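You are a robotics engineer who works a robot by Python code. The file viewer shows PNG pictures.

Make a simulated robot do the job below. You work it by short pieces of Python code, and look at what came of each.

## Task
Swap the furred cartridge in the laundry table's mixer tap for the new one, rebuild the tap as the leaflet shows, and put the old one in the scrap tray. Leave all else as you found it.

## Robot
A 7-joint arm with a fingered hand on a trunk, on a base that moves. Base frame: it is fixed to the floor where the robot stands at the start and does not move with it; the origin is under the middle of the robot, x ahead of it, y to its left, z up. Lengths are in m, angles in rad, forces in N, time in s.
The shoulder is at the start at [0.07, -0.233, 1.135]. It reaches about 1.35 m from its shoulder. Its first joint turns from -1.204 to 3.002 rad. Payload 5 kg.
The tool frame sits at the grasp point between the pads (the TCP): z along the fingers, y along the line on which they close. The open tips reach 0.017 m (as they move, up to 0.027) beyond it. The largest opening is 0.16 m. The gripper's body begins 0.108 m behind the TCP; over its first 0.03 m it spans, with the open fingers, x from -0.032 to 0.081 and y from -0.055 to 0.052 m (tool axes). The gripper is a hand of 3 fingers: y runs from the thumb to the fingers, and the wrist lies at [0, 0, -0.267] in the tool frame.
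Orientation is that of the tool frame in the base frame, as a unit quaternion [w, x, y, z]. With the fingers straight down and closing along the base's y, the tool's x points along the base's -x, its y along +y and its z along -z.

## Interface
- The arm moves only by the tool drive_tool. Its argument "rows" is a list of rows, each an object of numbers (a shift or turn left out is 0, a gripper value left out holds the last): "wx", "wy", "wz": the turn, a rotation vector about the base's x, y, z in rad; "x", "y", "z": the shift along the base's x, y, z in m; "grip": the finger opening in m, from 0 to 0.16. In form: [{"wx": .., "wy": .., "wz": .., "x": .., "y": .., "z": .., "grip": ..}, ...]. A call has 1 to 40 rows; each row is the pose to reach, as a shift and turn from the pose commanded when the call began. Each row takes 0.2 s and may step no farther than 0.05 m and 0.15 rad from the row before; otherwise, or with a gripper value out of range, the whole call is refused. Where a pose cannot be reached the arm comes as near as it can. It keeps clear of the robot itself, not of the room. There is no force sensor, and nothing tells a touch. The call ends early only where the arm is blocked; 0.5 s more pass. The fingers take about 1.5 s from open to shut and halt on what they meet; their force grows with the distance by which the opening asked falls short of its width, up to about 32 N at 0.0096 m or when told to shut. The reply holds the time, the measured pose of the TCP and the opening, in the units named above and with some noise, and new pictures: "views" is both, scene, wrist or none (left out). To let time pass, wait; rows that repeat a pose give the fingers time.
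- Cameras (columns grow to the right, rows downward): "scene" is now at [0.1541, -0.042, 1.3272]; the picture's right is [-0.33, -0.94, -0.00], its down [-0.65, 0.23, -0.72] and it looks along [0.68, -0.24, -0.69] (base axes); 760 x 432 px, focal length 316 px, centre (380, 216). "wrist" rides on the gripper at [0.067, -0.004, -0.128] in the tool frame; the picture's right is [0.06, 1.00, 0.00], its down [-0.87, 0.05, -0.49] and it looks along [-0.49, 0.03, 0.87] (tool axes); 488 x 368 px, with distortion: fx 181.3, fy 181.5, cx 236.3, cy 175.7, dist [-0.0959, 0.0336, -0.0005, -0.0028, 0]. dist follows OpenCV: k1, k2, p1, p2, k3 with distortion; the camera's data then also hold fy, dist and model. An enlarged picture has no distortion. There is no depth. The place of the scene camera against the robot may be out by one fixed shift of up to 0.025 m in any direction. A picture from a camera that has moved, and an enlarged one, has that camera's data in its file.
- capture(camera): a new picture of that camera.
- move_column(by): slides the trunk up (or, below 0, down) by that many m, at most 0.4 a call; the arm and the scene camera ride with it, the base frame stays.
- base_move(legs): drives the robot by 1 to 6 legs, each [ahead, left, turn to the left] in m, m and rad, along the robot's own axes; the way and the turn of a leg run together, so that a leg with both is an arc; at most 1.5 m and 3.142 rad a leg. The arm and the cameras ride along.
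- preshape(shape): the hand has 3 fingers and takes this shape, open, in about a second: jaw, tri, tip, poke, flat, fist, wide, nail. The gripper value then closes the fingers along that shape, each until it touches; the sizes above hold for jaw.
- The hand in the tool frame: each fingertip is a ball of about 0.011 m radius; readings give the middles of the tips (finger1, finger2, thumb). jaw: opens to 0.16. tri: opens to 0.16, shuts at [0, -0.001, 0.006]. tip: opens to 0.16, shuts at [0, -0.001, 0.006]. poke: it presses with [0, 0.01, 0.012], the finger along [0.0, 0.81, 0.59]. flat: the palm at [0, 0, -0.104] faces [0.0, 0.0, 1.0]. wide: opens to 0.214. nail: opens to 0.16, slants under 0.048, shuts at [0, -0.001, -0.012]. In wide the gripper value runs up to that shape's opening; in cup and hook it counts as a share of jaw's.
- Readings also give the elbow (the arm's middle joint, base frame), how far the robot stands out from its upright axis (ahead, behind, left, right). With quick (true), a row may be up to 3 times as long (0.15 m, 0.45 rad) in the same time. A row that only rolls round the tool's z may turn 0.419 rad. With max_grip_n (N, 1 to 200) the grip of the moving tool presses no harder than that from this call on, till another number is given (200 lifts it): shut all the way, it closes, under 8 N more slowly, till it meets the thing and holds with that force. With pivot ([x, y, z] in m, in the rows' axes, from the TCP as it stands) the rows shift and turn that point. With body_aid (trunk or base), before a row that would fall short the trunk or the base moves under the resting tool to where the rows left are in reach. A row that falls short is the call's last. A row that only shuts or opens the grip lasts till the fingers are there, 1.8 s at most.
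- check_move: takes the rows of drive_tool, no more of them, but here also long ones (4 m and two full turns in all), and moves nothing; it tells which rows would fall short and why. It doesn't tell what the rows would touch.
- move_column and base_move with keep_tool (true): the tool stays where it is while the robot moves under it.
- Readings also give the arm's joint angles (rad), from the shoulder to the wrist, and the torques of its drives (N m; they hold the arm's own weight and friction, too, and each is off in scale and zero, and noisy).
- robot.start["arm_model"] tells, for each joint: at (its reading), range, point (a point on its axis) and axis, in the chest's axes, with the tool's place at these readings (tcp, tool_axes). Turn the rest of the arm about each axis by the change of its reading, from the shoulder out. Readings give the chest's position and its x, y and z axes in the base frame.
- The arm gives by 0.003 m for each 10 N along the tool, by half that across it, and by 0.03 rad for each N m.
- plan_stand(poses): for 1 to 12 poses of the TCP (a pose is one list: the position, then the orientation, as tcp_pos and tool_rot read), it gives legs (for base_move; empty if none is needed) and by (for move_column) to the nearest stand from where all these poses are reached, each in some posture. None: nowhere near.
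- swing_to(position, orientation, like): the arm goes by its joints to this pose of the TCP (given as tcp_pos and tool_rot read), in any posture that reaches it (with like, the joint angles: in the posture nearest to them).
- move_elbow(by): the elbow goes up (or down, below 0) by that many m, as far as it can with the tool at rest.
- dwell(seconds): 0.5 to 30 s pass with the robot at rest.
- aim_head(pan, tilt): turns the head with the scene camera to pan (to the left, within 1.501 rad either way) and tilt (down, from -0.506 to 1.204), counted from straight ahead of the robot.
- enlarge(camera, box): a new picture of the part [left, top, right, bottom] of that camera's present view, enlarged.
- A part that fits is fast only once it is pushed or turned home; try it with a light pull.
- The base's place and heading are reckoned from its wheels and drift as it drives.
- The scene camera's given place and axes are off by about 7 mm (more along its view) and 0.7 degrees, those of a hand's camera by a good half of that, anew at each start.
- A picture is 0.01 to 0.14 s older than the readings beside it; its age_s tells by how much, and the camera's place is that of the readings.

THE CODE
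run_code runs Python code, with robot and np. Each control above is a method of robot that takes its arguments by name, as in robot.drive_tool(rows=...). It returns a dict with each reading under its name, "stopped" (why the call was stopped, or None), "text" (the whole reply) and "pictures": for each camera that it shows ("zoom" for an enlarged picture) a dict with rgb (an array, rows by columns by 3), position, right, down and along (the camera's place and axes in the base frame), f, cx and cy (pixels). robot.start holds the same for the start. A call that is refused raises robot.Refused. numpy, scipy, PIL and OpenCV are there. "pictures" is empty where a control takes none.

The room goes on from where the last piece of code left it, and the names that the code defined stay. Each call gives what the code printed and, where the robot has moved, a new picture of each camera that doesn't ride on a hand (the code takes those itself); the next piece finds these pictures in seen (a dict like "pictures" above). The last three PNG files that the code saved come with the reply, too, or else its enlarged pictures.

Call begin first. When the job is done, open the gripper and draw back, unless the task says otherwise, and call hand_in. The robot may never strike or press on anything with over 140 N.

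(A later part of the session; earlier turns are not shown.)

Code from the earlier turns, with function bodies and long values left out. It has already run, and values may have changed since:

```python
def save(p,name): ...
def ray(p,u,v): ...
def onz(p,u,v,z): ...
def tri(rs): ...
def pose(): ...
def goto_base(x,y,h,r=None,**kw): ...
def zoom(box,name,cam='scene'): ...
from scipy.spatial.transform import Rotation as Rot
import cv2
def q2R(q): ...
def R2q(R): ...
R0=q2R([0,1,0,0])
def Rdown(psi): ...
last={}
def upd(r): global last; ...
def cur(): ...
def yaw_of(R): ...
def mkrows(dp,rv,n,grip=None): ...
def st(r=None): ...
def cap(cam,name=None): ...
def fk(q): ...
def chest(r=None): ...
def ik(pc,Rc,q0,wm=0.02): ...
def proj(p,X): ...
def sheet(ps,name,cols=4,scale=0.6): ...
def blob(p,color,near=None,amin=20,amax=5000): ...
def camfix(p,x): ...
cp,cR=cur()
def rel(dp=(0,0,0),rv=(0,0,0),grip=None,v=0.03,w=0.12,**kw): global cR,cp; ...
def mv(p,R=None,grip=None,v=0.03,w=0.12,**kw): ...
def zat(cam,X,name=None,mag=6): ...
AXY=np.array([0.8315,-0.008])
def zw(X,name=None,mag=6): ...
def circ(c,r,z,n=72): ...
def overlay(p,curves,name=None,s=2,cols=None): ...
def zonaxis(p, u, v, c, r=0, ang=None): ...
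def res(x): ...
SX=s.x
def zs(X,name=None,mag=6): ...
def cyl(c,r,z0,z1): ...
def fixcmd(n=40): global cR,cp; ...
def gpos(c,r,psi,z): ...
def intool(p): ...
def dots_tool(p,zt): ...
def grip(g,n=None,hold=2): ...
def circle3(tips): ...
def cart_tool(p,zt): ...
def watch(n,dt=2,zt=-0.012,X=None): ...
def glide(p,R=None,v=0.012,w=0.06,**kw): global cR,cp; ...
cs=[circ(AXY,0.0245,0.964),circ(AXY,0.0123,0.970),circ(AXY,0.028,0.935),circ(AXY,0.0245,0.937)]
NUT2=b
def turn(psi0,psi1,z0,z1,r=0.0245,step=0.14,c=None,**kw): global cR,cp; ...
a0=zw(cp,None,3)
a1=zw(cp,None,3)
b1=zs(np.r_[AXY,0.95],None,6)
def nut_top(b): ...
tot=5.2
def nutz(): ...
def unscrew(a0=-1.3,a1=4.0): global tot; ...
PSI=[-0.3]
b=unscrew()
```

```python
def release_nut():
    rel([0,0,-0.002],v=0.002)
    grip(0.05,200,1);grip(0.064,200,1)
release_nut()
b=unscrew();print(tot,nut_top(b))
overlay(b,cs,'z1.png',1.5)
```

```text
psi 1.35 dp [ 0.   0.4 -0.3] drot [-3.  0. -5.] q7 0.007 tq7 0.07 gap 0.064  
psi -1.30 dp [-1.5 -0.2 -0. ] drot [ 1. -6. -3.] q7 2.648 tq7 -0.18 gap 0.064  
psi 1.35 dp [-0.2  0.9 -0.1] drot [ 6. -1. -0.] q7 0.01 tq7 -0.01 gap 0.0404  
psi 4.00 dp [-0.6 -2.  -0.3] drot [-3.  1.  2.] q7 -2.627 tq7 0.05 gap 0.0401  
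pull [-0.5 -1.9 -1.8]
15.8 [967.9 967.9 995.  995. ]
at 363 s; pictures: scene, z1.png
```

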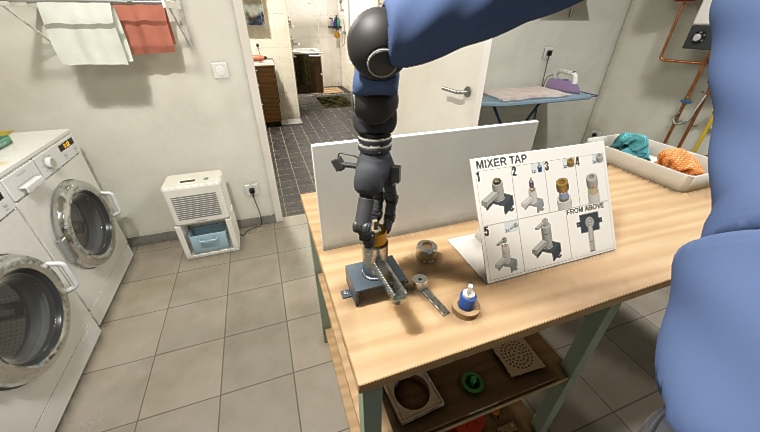

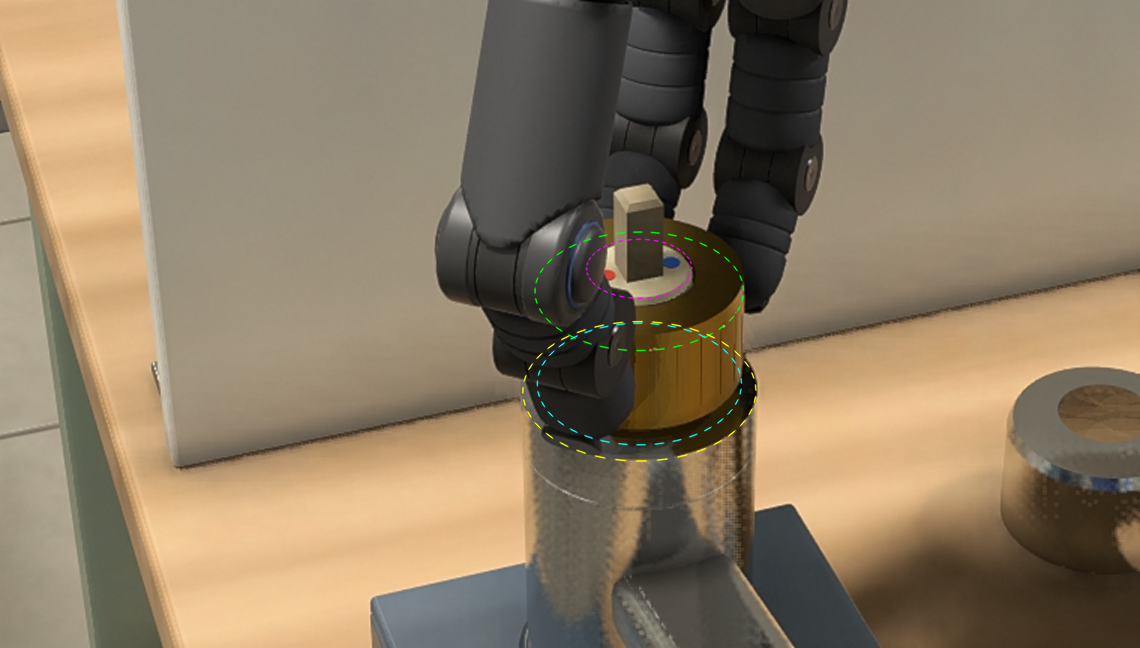

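```python
for i in range(3):
    release_nut()
    b=unscrew();h=nut_top(b)[:2].mean();ex=964.3+tot/(2*np.pi)*1.5-0.15
    print(tot,h,ex)
    if abs(h-ex)>0.7: break
overlay(b,cs,'z1.png',1.5)
```

```text
psi 1.35 dp [-0.2 -0.8  0.5] drot [-3. -3. -5.] q7 0.0 tq7 -0.01 gap 0.0631  
psi -1.30 dp [ 0.4  0.2 -0.1] drot [-4. -5. -7.] q7 2.651 tq7 -0.06 gap 0.0631  
psi 1.35 dp [-2.1  0.6  0.3] drot [ 1. -2.  3.] q7 0.012 tq7 0.03 gap 0.0401  
psi 4.00 dp [ 0.3 -0.2  0.1] drot [-2. -1.  2.] q7 -2.623 tq7 0.03 gap 0.0402  
pull [ 0.5 -0.9 -0.2]
21.1 970.1000000000028 969.1872539488585
at 385 s; pictures: scene, z1.png
```

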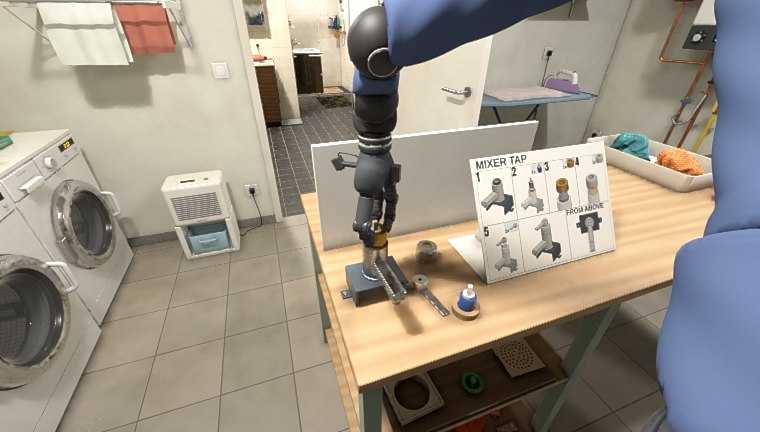

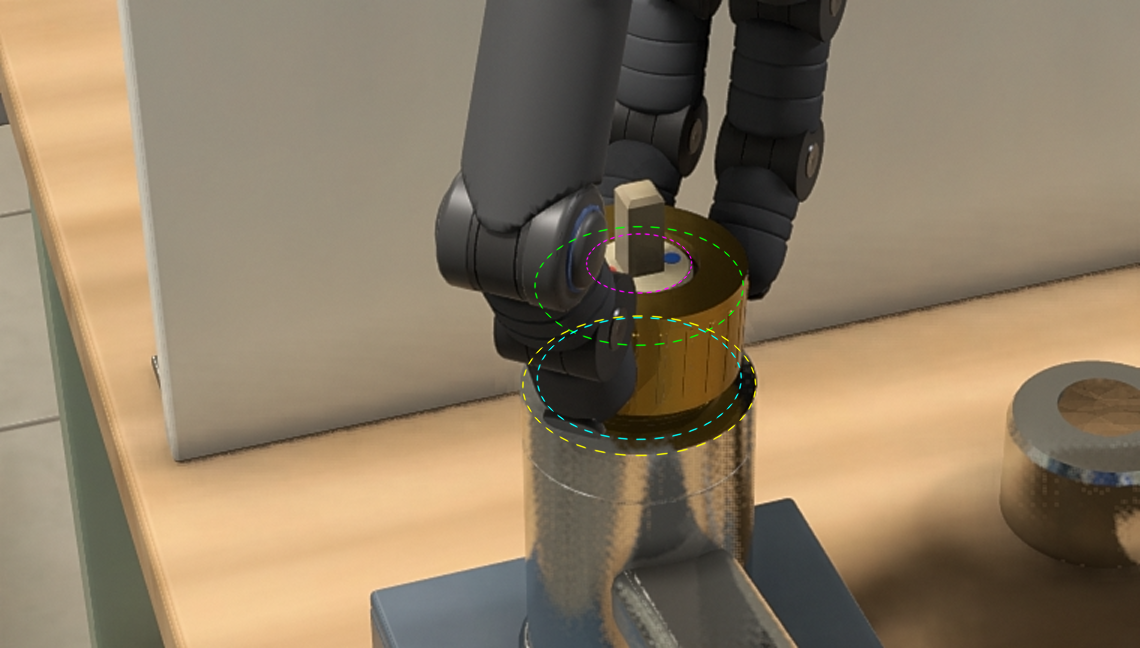

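```python
rel([0,0,0.004],v=0.002);print(((np.array(last['tcp_pos'])-cp)*1000).round(1))
b=zs(np.r_[AXY,0.95],None,6);print(nut_top(b))
overlay(b,cs,'z1.png',1.5)
a=zw(cp,None,3);overlay(a,[],'z0.png',1.5)
```

```text
[ 0.7 -2.4  0.9]
[973.6 973.7 995.  995. ]
at 386 s; pictures: scene, z1.png, z0.png
```

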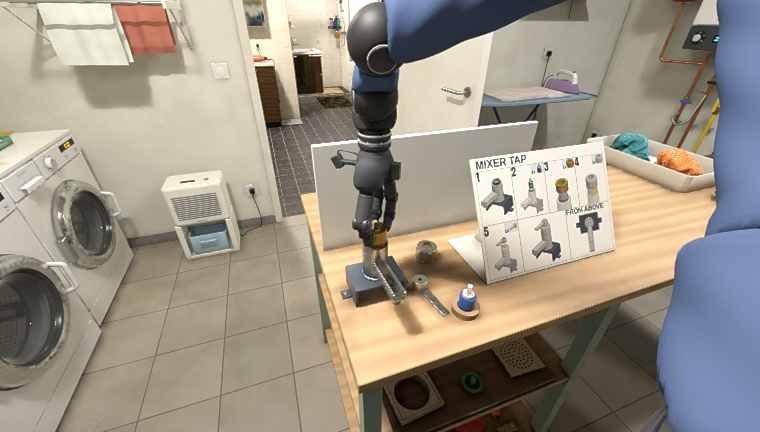

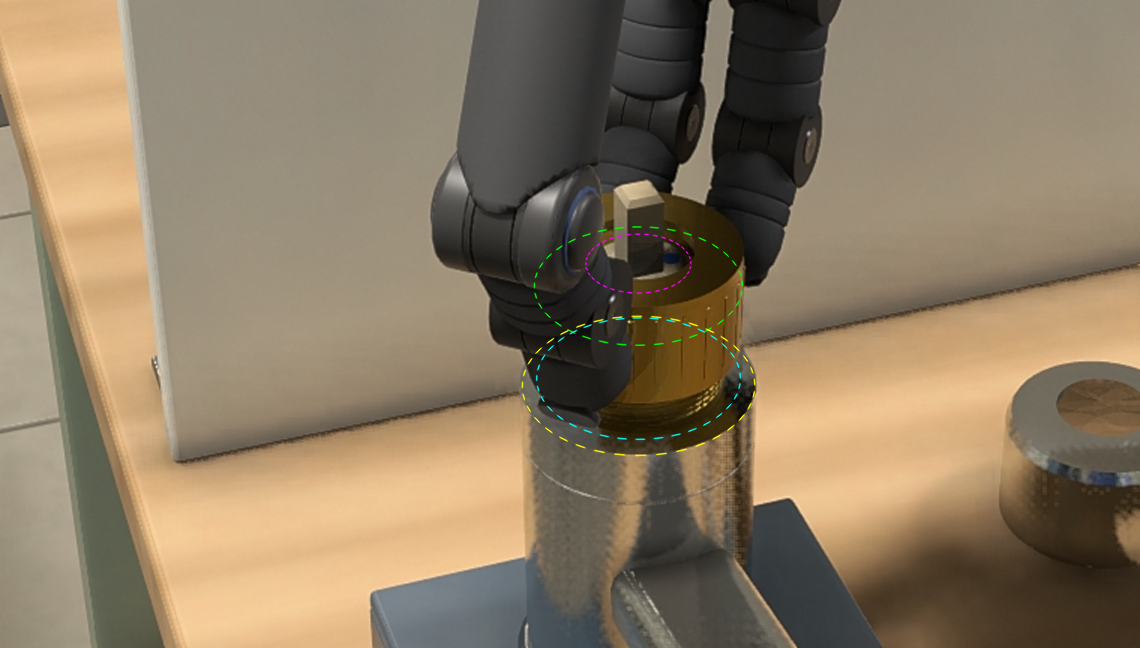

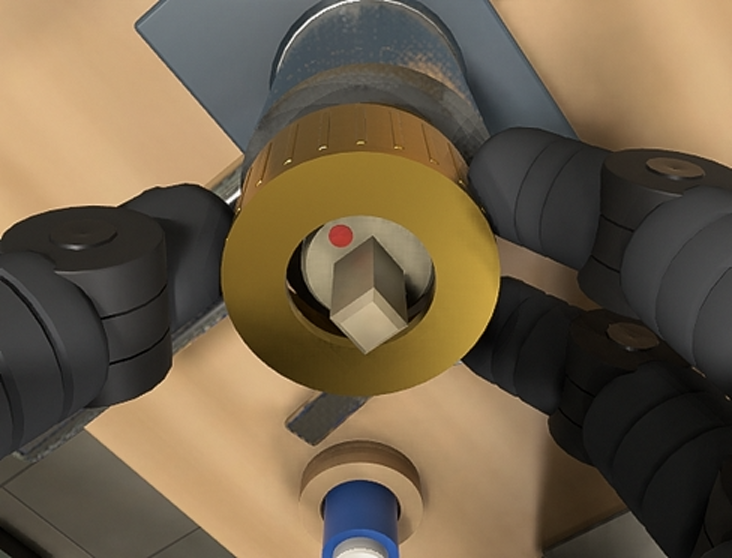

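```python
glide(cp+[0,0,0.03],v=0.004)
turn(4.0,0.0,cp[2],cp[2],step=0.1)
glide(cp+[0,0,0.03],v=0.006);st()
NUT_XY=np.array([0.98,0.30])
p=camfix(cap('scene'),SX);print('edge',onz(p,500,337,0.8),onz(p,360,386,0.8))
d=np.r_[NUT_XY,0.82]-cp
print(robot.check_move(rows=[dict(x=d[0],y=d[1]*0.4),dict(x=d[0],y=d[1]),dict(x=d[0],y=d[1],z=d[2])])['text'])
b=zs(np.r_[AXY,0.97],None,6);overlay(b,cs,'z1.png',1.7)
```

```text
psi 2.00 dp [-0.3 -0.4  0.6] drot [-4. -2.  4.] q7 -0.67 tq7 0.17 gap 0.0413  
psi 0.00 dp [-0.4  0.   0.4] drot [-2. -2.  4.] q7 1.325 tq7 0.05 gap 0.0409  
t 399.6 p [0.8312, -0.0081, 1.0284] yaw 0.2 z [ 0.002 -0.004 -1.   ] gap 0.0411 
  q [-0.48, 2.316, 0.691, 2.096, -1.265, 0.579, 1.3] tq [41.31, 23.89, 14.88, -15.83, -0.18, 0.0, 0.17] 
  tips [[0.015, 0.0311, 0.0054], [-0.0152, 0.0309, 0.0064], [-0.0002, -0.0309, 0.0043]] elbow [1.0939, 0.3385, 1.4627]
edge [1.0434 0.1874 0.8   ] [ 1.0483 -0.1082  0.8   ]
every row is in reach
fingertips at the last pose, as now bent (base frame): [[0.995, 0.269, 0.814], [0.965, 0.269, 0.814], [0.98, 0.331, 0.816]]
at 400 s; pictures: scene, z1.png
```

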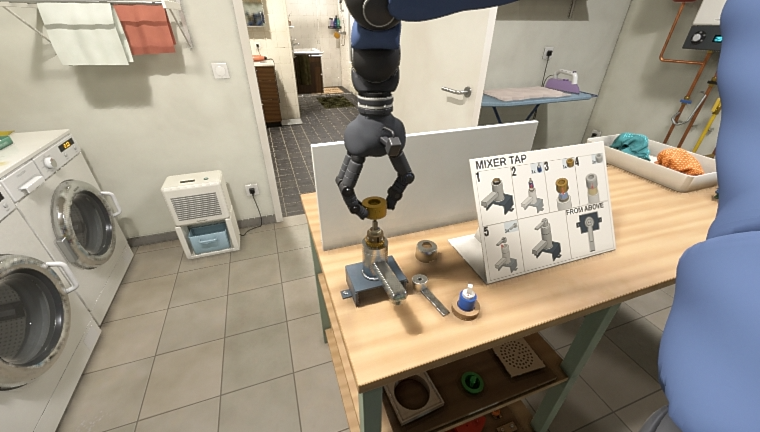

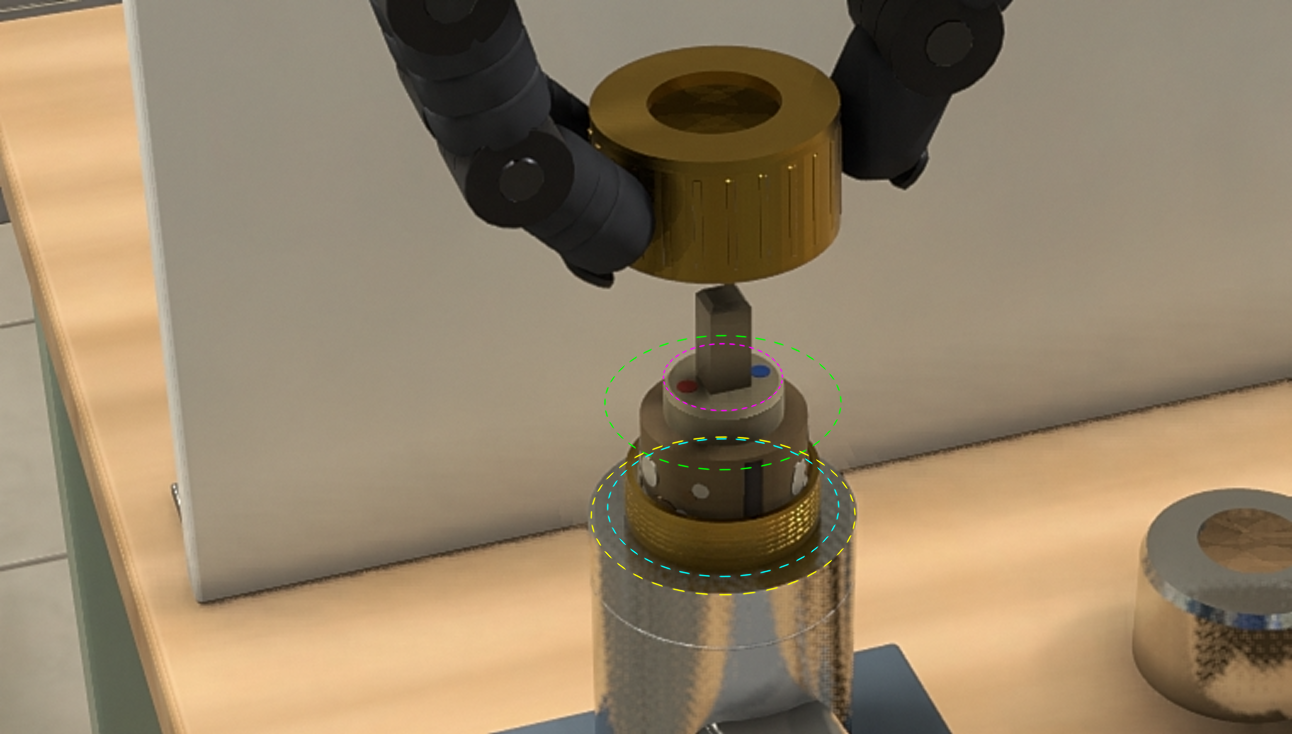

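```python
def front_z(b,u,v,c,r):
    o=np.array(b['position'])[:2];d=(o-c)/np.linalg.norm(o-c)
    return zonaxis(b,u,v,c+d*r)[2]
print('nut bottom',front_z(b,720/1.7,283/1.7,AXY,0.0245),'tcp',cp[2])
print('neck top',front_z(b,722/1.7,522/1.7,AXY,0.0185),'body top',front_z(b,722/1.7,462/1.7,AXY,0.0175))
NUT_DZ=cp[2]-front_z(b,720/1.7,283/1.7,AXY,0.0245)
glide([0.90,0.12,cp[2]]);glide([0.975,0.18,0.95]);glide([0.975,0.30,0.87]);print(last['finger_gap'])
glide([0.975,0.30,0.80+NUT_DZ+0.006],v=0.008);st()
b=zs(cp,None,6);overlay(b,[circ([0.975,0.299],0.0245,0.80)],'z1.png',1.5)
```

```text
nut bottom 1.0085146060961925 tcp 1.0285372539488584
neck top 0.9464599863734754 body top 0.960890016731573
0.0402
t 414.4 p [0.9754, 0.3001, 0.8259] yaw -0.2 z [-0.002  0.002 -1.   ] gap 0.041 
  q [0.342, 2.028, -0.553, 2.293, -1.157, 0.199, 0.827] tq [11.96, 40.79, 16.79, -7.81, -0.12, 0.05, -0.03] 
  tips [[0.0148, 0.0302, 0.0059], [-0.015, 0.0324, 0.0062], [-0.0002, -0.0309, 0.0043]] elbow [1.3102, 0.5182, 1.3481]
at 414 s; pictures: scene, z1.png
```

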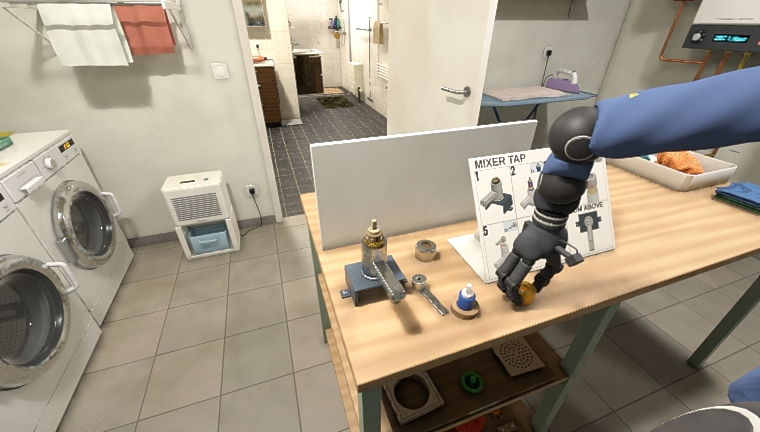

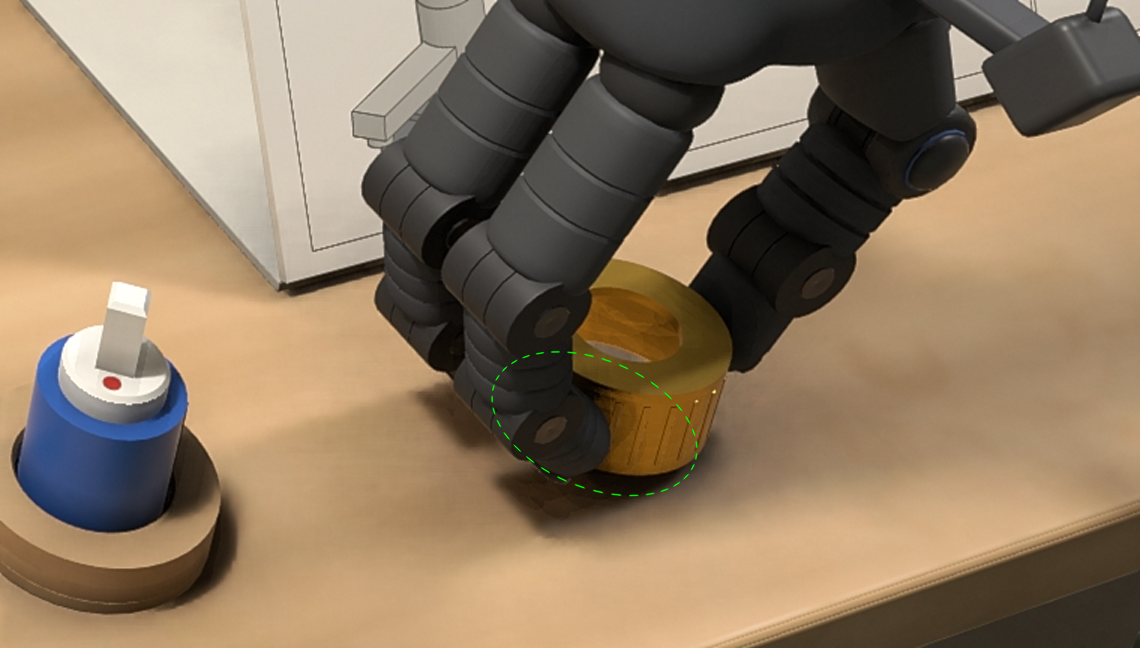

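```python
glide([0.975,0.30,0.80+NUT_DZ-0.0003],v=0.003)
NUT_P=cp.copy()
grip(0.047,200,2);grip(0.066,200,1)
glide(cp+[0,0,0.06],v=0.015)
a=zw([0.975,0.299,0.82],None,4);NUT3=a
overlay(a,[circ([0.975,0.299],0.0245,0.827)],'z0.png',1.3)
mv([0.96,0.15,1.0],R0);mv([0.9,0.05,1.04],R0)
mv(gpos(AXY,0.0175,0,1.04),R0,grip=0.055)
mv(gpos(AXY,0.0175,0,0.963),R0,v=0.012);st()
a=zw(cp,None,4);OLD3=a;print(cart_tool(a,-0.007))
overlay(a,[],'z1.png')
b=zs(np.r_[AXY,0.95],None,6);OLD4=b;overlay(b,[],'z2.png',1.7)
```

```text
t 425.2 p [0.8297, -0.0051, 0.9658] yaw -0.2 z [-0.002  0.004 -1.   ] gap 0.0558 
  q [-0.476, 2.375, 0.522, 2.147, -1.072, 0.503, 1.37] tq [43.42, 23.57, 15.08, -13.56, -0.09, 0.02, 0.08] 
  tips [[0.0152, 0.0375, 0.006], [-0.0152, 0.0379, 0.0055], [0.0, -0.04, 0.0054]] elbow [1.0876, 0.3169, 1.4788]
[ 1.3126  1.9635 15.8753  1.3583]
at 425 s; pictures: scene, z0.png, z1.png, z2.png
```

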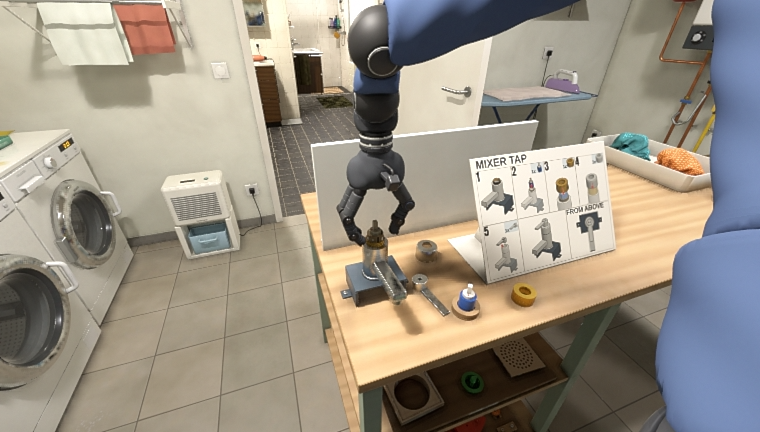

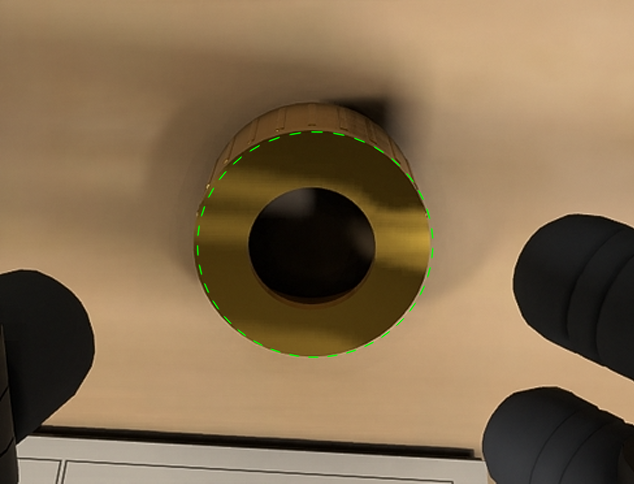

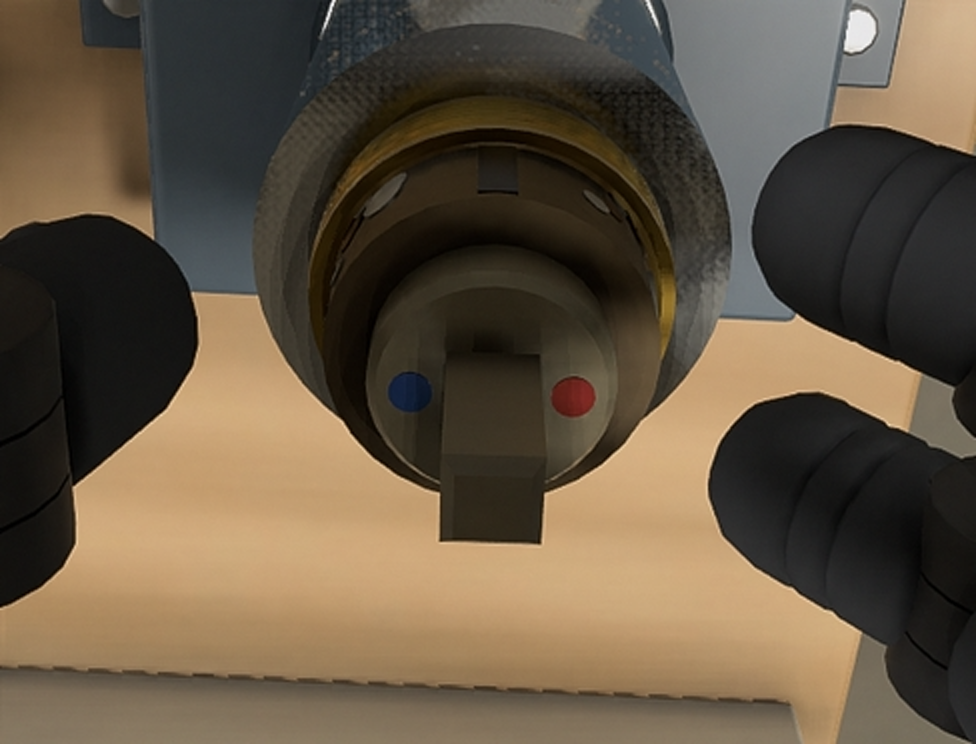

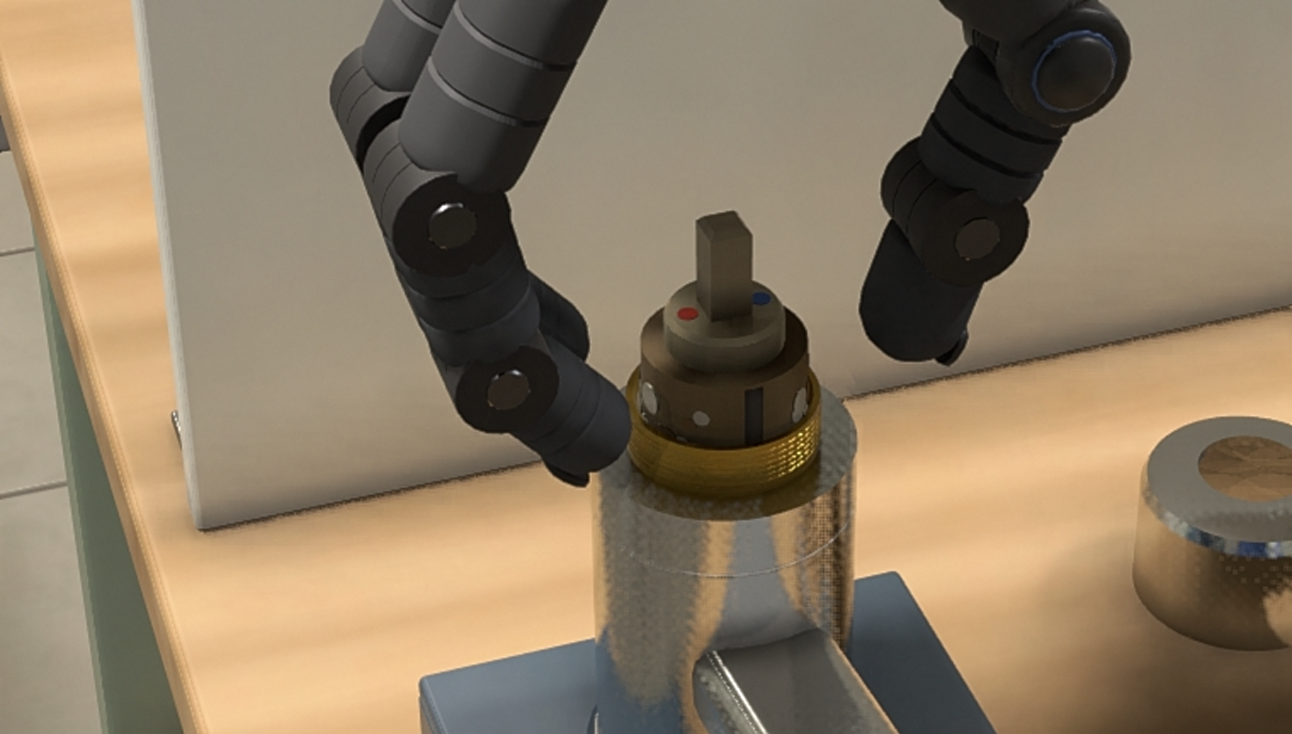

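```python
mv(gpos(AXY,0.0175,0,0.9612),R0,v=0.003)
grip(0.036,200,1);grip(0.0235,200,2);st()
a=zw(cp,None,4);print(cart_tool(a,-0.009))
OLD_G=cp.copy()
for i in range(3):
    rel([0,0,0.003],v=0.0015);a=zw(cp,None,4);print(((np.array(last['tcp_pos'])-cp)*1000).round(1),last['finger_gap'],cart_tool(a,-0.009))
overlay(a,[],'z0.png',1.5)
b=zs(np.r_[AXY,0.95],None,6);overlay(b,[],'z1.png',1.5)
```

```text
t 428.4 p [0.8304, -0.0044, 0.9623] yaw -0.2 z [-0.002  0.004 -1.   ] gap 0.0266 
  q [-0.48, 2.375, 0.522, 2.147, -1.068, 0.499, 1.372] tq [42.7, 24.65, 13.62, -13.57, 0.1, 0.13, -0.01] 
  tips [[0.0154, 0.0232, 0.0053], [-0.0146, 0.0241, 0.0061], [0.0003, -0.0232, 0.0039]] elbow [1.0857, 0.3166, 1.4771]
[ 1.015   2.7611 15.9021  2.0732]
[-0.5 -1.5 -0.2] 0.026 [ 1.4477  2.5753 15.8211  2.1214]
[-0.7 -0.3  0.6] 0.0266 [ 1.4089  2.1169 15.8194  1.772 ]
[ 0.1 -1.   0.7] 0.0263 [ 1.3045  2.4893 15.8444  1.8204]
at 431 s; pictures: scene, z0.png, z1.png
```

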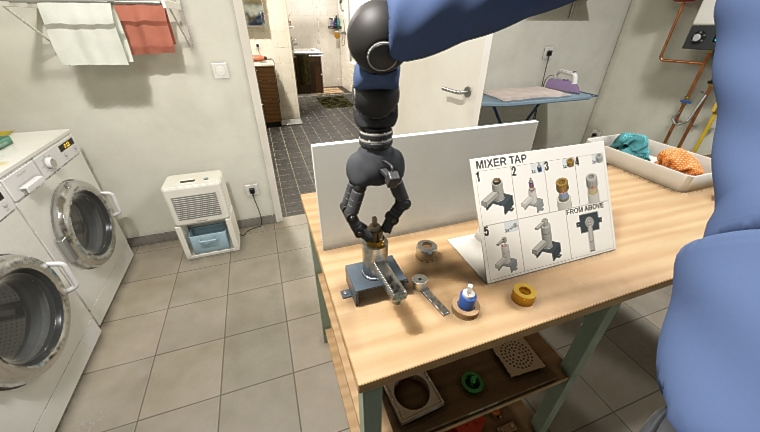

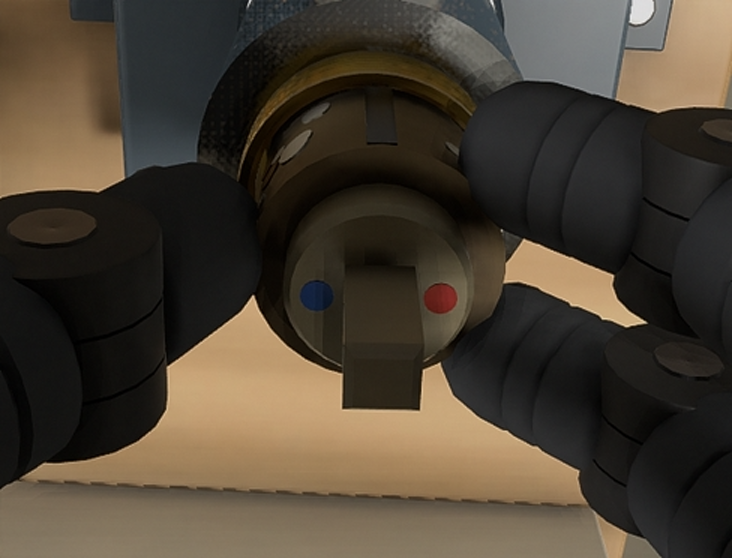

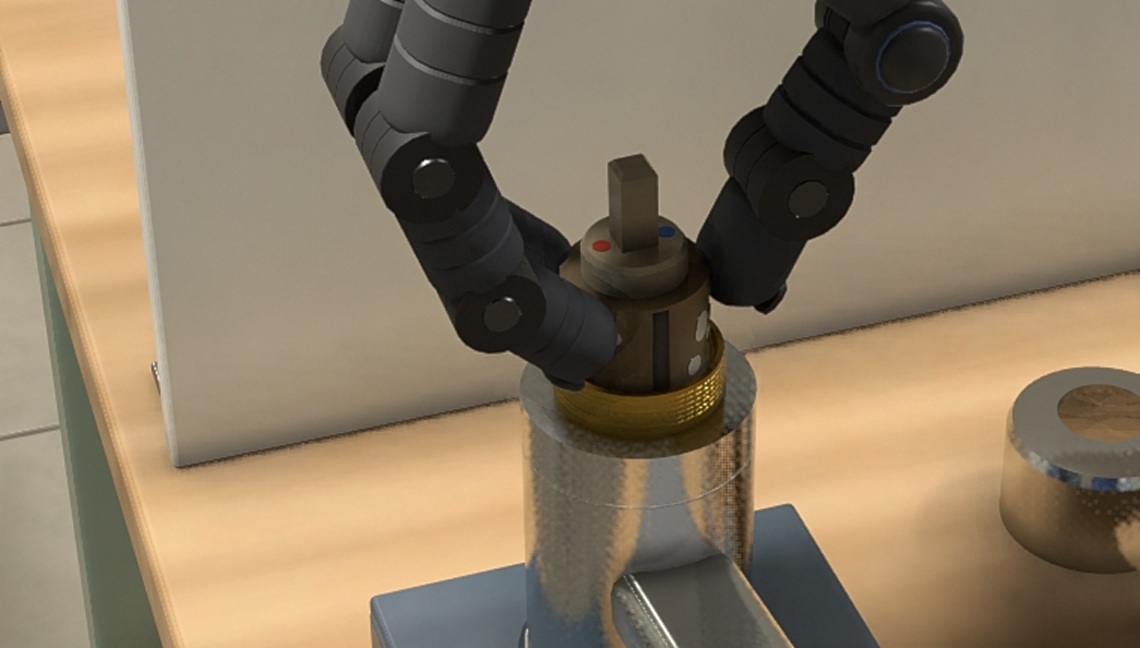

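```python
glide(cp+[0,0,0.014],v=0.003)
for i in range(2):
    a=zw(cp,None,4);print(last['finger_gap'],cart_tool(a,-0.009));upd(robot.dwell(seconds=1.5))
glide(cp+[0,0,0.012],v=0.003)
for i in range(2):
    a=zw(cp,None,4);print(last['finger_gap'],cart_tool(a,-0.009));upd(robot.dwell(seconds=1.5))
overlay(a,[],'z0.png',1.5)
b=zs(np.r_[AXY,0.96],None,6);overlay(b,[],'z1.png',1.7)
```

```text
0.0265 [ 1.2572  2.5656 15.791   1.9909]
0.0265 [ 1.2631  2.5697 15.8048  1.9988]
0.0264 [ 1.5466 10.4358 -9.    ]
0.0264 [ 1.5488 10.4371 -9.    ]
at 441 s; pictures: scene, z0.png, z1.png
```

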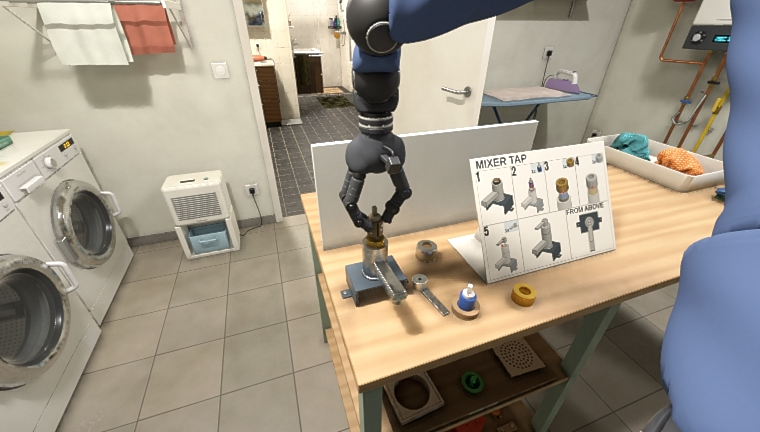

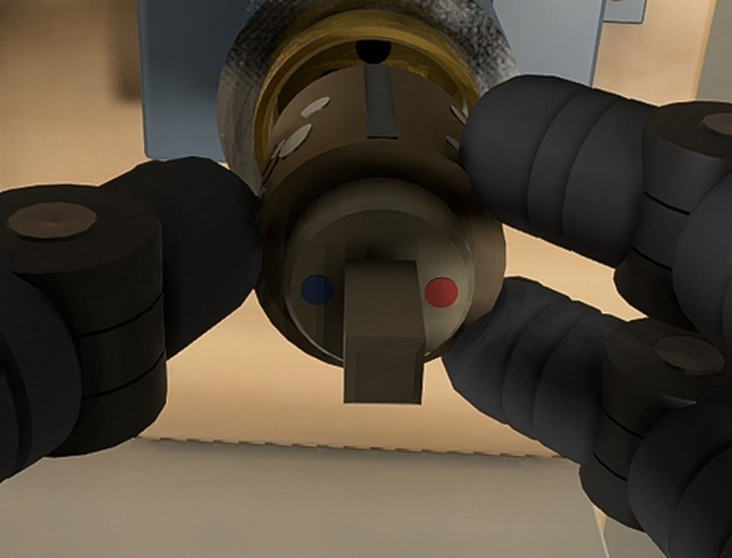

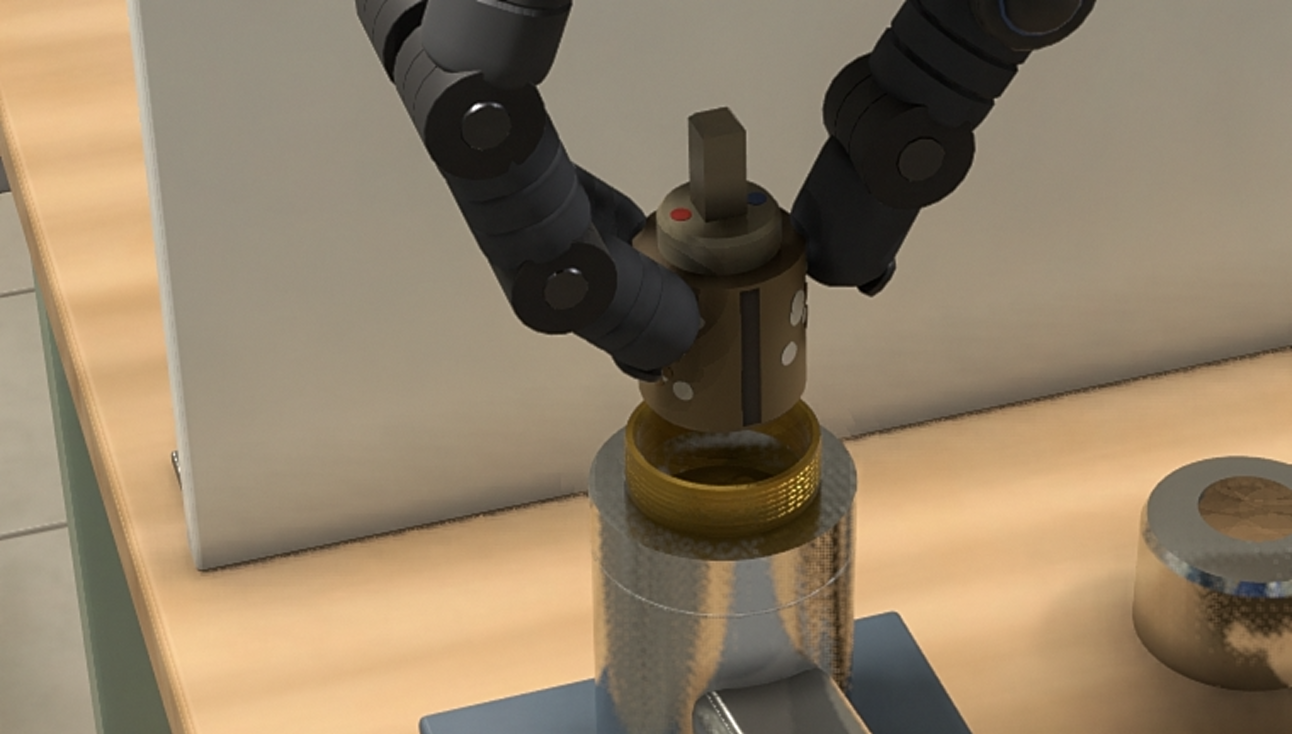

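```python
print('bottom',front_z(b,724/1.7,431/1.7,AXY,0.0175),'tcp',cp[2])
OLD_DZ=cp[2]-front_z(b,724/1.7,431/1.7,AXY,0.0175)
glide(cp+[0,0,0.02],v=0.006)
glide([0.85,0.13,cp[2]],v=0.01);glide([0.86,0.17,0.92],v=0.01);print(last['finger_gap'])
Rt=Rot.from_rotvec(np.array([-0.5,-0.866,0])*0.7)*R0
print(robot.check_move(rows=mkrows([0,0,0],(Rt*cR.inv()).as_rotvec(),1))['text'],Rt.apply([0,0,1]))
b=zs(cp-[0,0,0.02],None,6);overlay(b,[],'z1.png',1.5)
```

```text
bottom 0.9604500838505423 tcp 0.9962000000000001
0.0261
every row is in reach
fingertips at the last pose, as now bent (base frame): [[0.873, 0.148, 0.932], [0.849, 0.145, 0.915], [0.865, 0.191, 0.909]] [ 0.5579 -0.3221 -0.7649]
at 451 s; pictures: scene, z1.png
```

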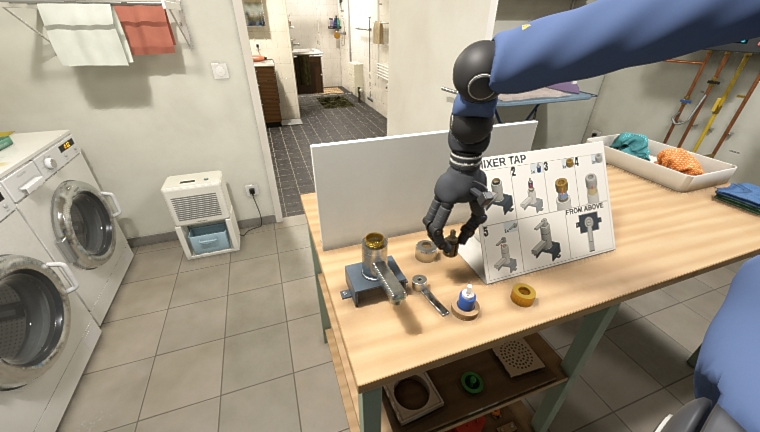

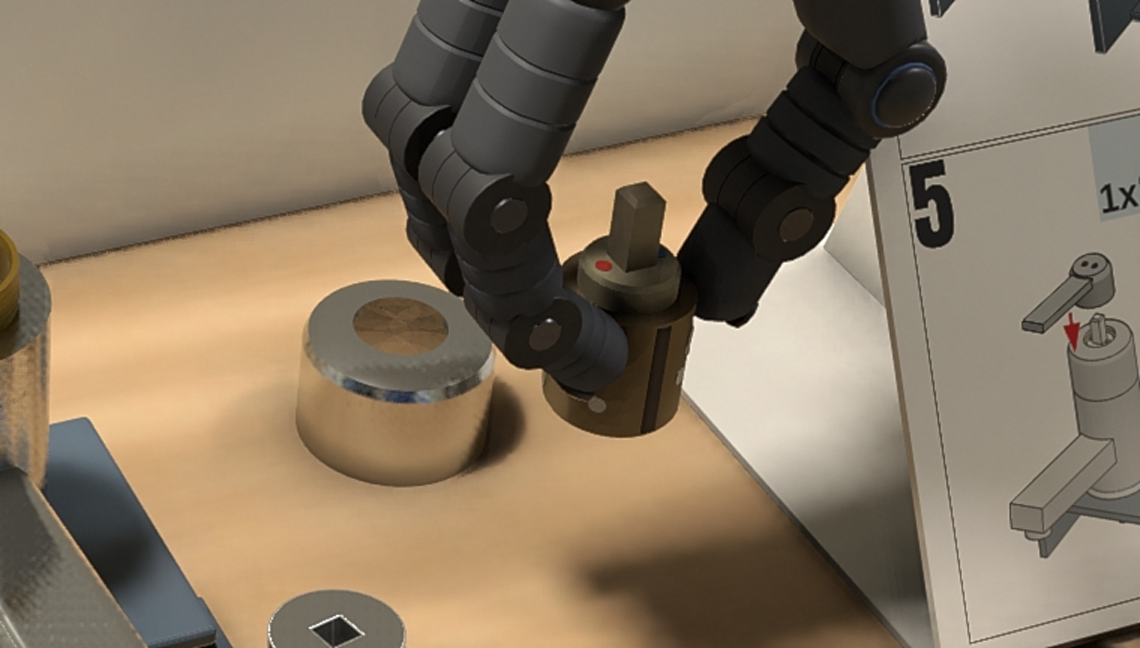

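```python
glide([0.87,0.13,1.0],v=0.01)
Rt=Rot.from_rotvec([0,-0.65,0])*R0
print(robot.check_move(rows=mkrows([0,0,0],(Rt*cR.inv()).as_rotvec(),1))['text'])
glide(cp,Rt,w=0.05);st()
b=zs(cp+cR.apply([0,0,0.02]),None,6);overlay(b,[],'z1.png',1.5)
glide(cp,R0,w=0.05);print(last['finger_gap'])
```

```text
every row is in reach
fingertips at the last pose, as now bent (base frame): [[0.886, 0.107, 1.005], [0.862, 0.106, 0.987], [0.873, 0.154, 0.996]]
t 458.0 p [0.8705, 0.1309, 0.9994] yaw -0.3 z [ 0.603  -0.0013 -0.7977] gap 0.0264 
  q [-0.557, 2.555, 0.169, 1.791, -1.419, 1.154, 0.609] tq [50.65, 25.18, 10.38, -15.4, -1.24, 0.46, 0.04] 
  tips [[0.0154, 0.0232, 0.0053], [-0.015, 0.0231, 0.0059], [-0.0001, -0.0242, 0.0044]] elbow [1.0464, 0.2323, 1.5061]
0.0264
at 462 s; pictures: scene, z1.png
```

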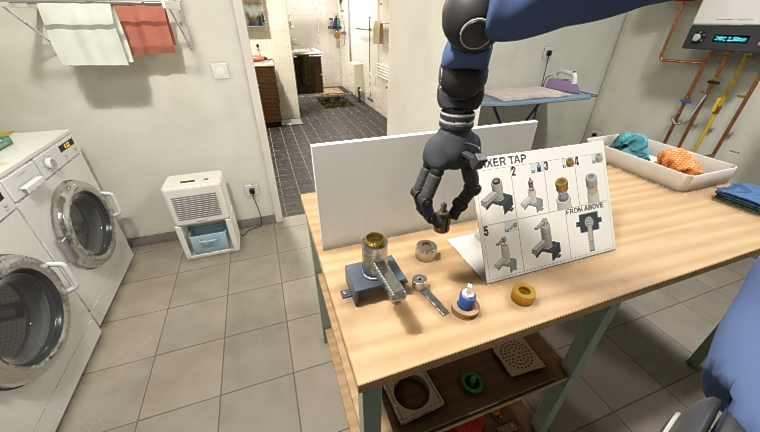

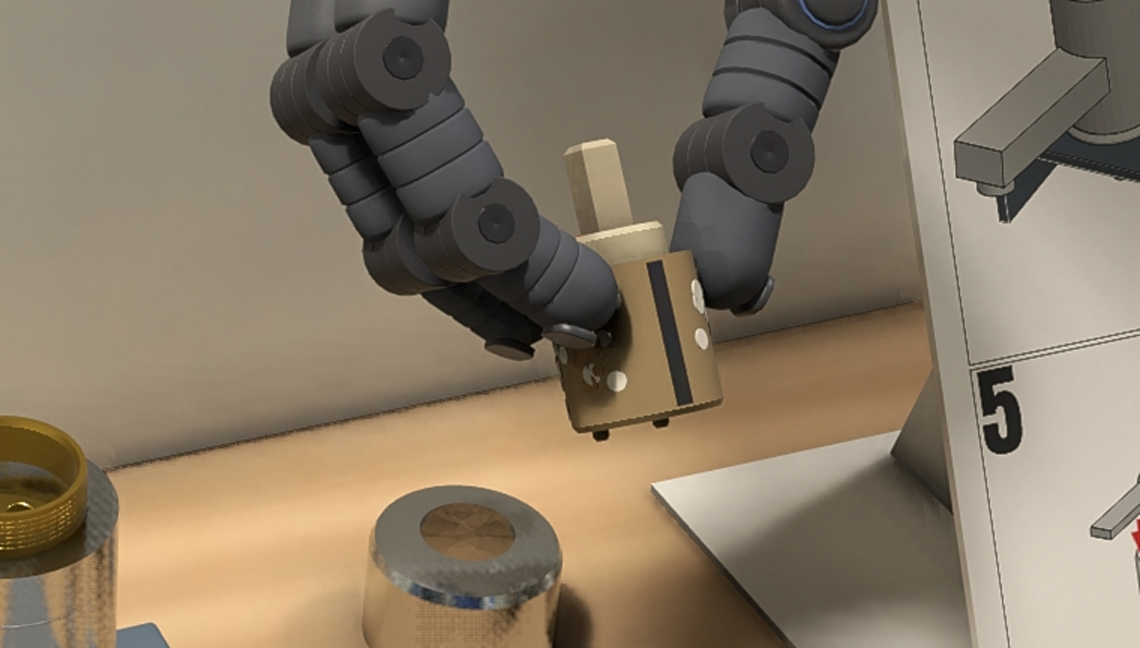

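```python
glide([0.848,0.178,0.90],Rdown(0.7),v=0.01)
glide([0.848,0.178,0.80+OLD_DZ+0.003+0.003],v=0.006)
b=zs(cp-[0,0,0.02],None,6);overlay(b,[],'z0.png',1.3)
glide(cp-[0,0,0.003],v=0.002)
grip(0.030,200,2);grip(0.036,200,2);upd(robot.dwell(seconds=1.0))
a=zw(cp,None,4);overlay(a,[],'z1.png',1.5)
b=zs(cp-[0,0,0.02],None,6);overlay(b,[],'z2.png',1.3)
```

```text
at 473 s; pictures: scene, z0.png, z1.png, z2.png
```

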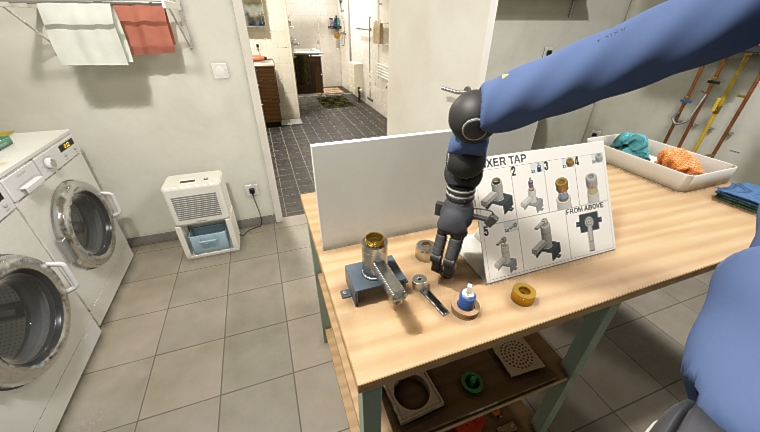

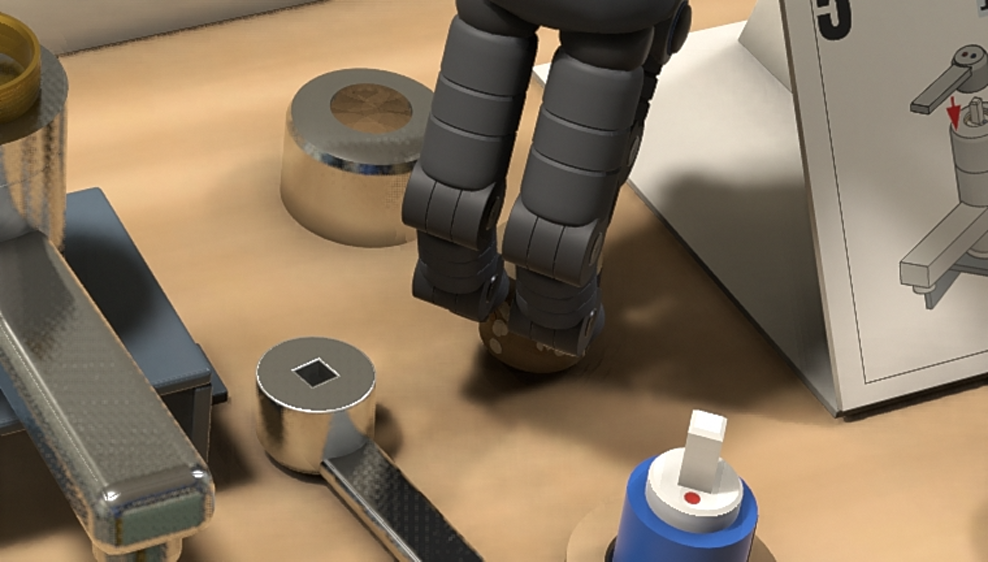

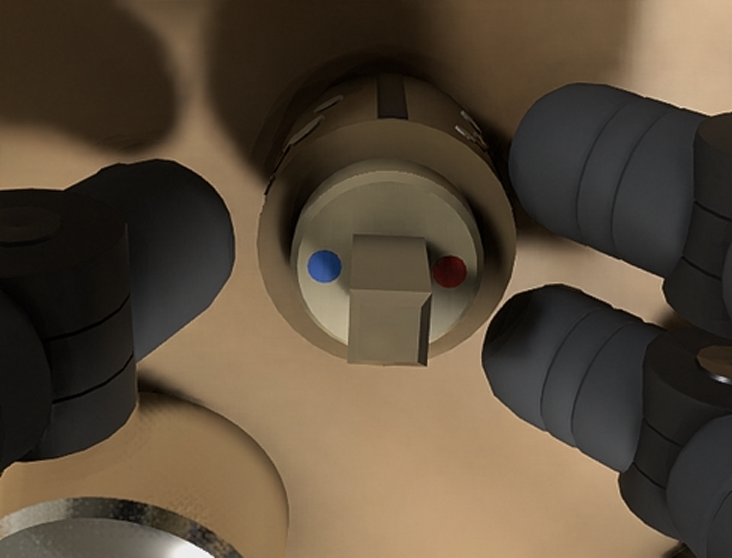

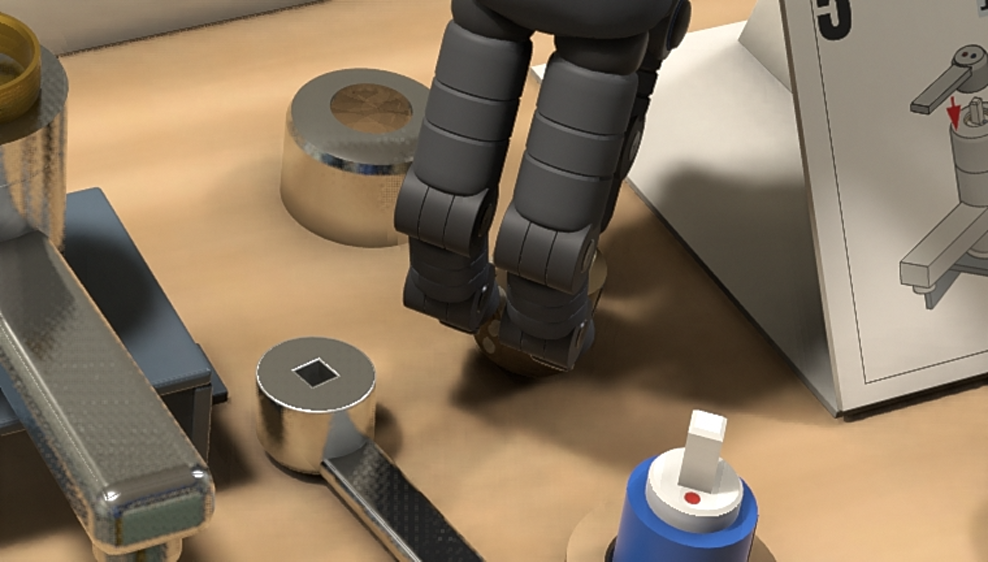

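```python
grip(0.05,200,2);upd(robot.dwell(seconds=1.0))
a=zw(cp,None,4);overlay(a,[],'z0.png',1.0)
glide(cp+[0,0,0.06],v=0.01)
mv([0.86,0.12,1.03],R0)
mv([0.775,-0.003,1.03],R0);mv([0.770,-0.003,0.985],R0,v=0.015)
a=zw(np.r_[AXY,0.935],None,4);SEAT=a
overlay(a,[circ(AXY,0.0205,0.9465),circ(AXY,0.018,0.9465)],'z1.png',2)
b=zs([0.85,0.17,0.83],None,5);overlay(b,[],'z2.png',1.3)
```

```text
at 482 s; pictures: scene, z0.png, z1.png, z2.png
```

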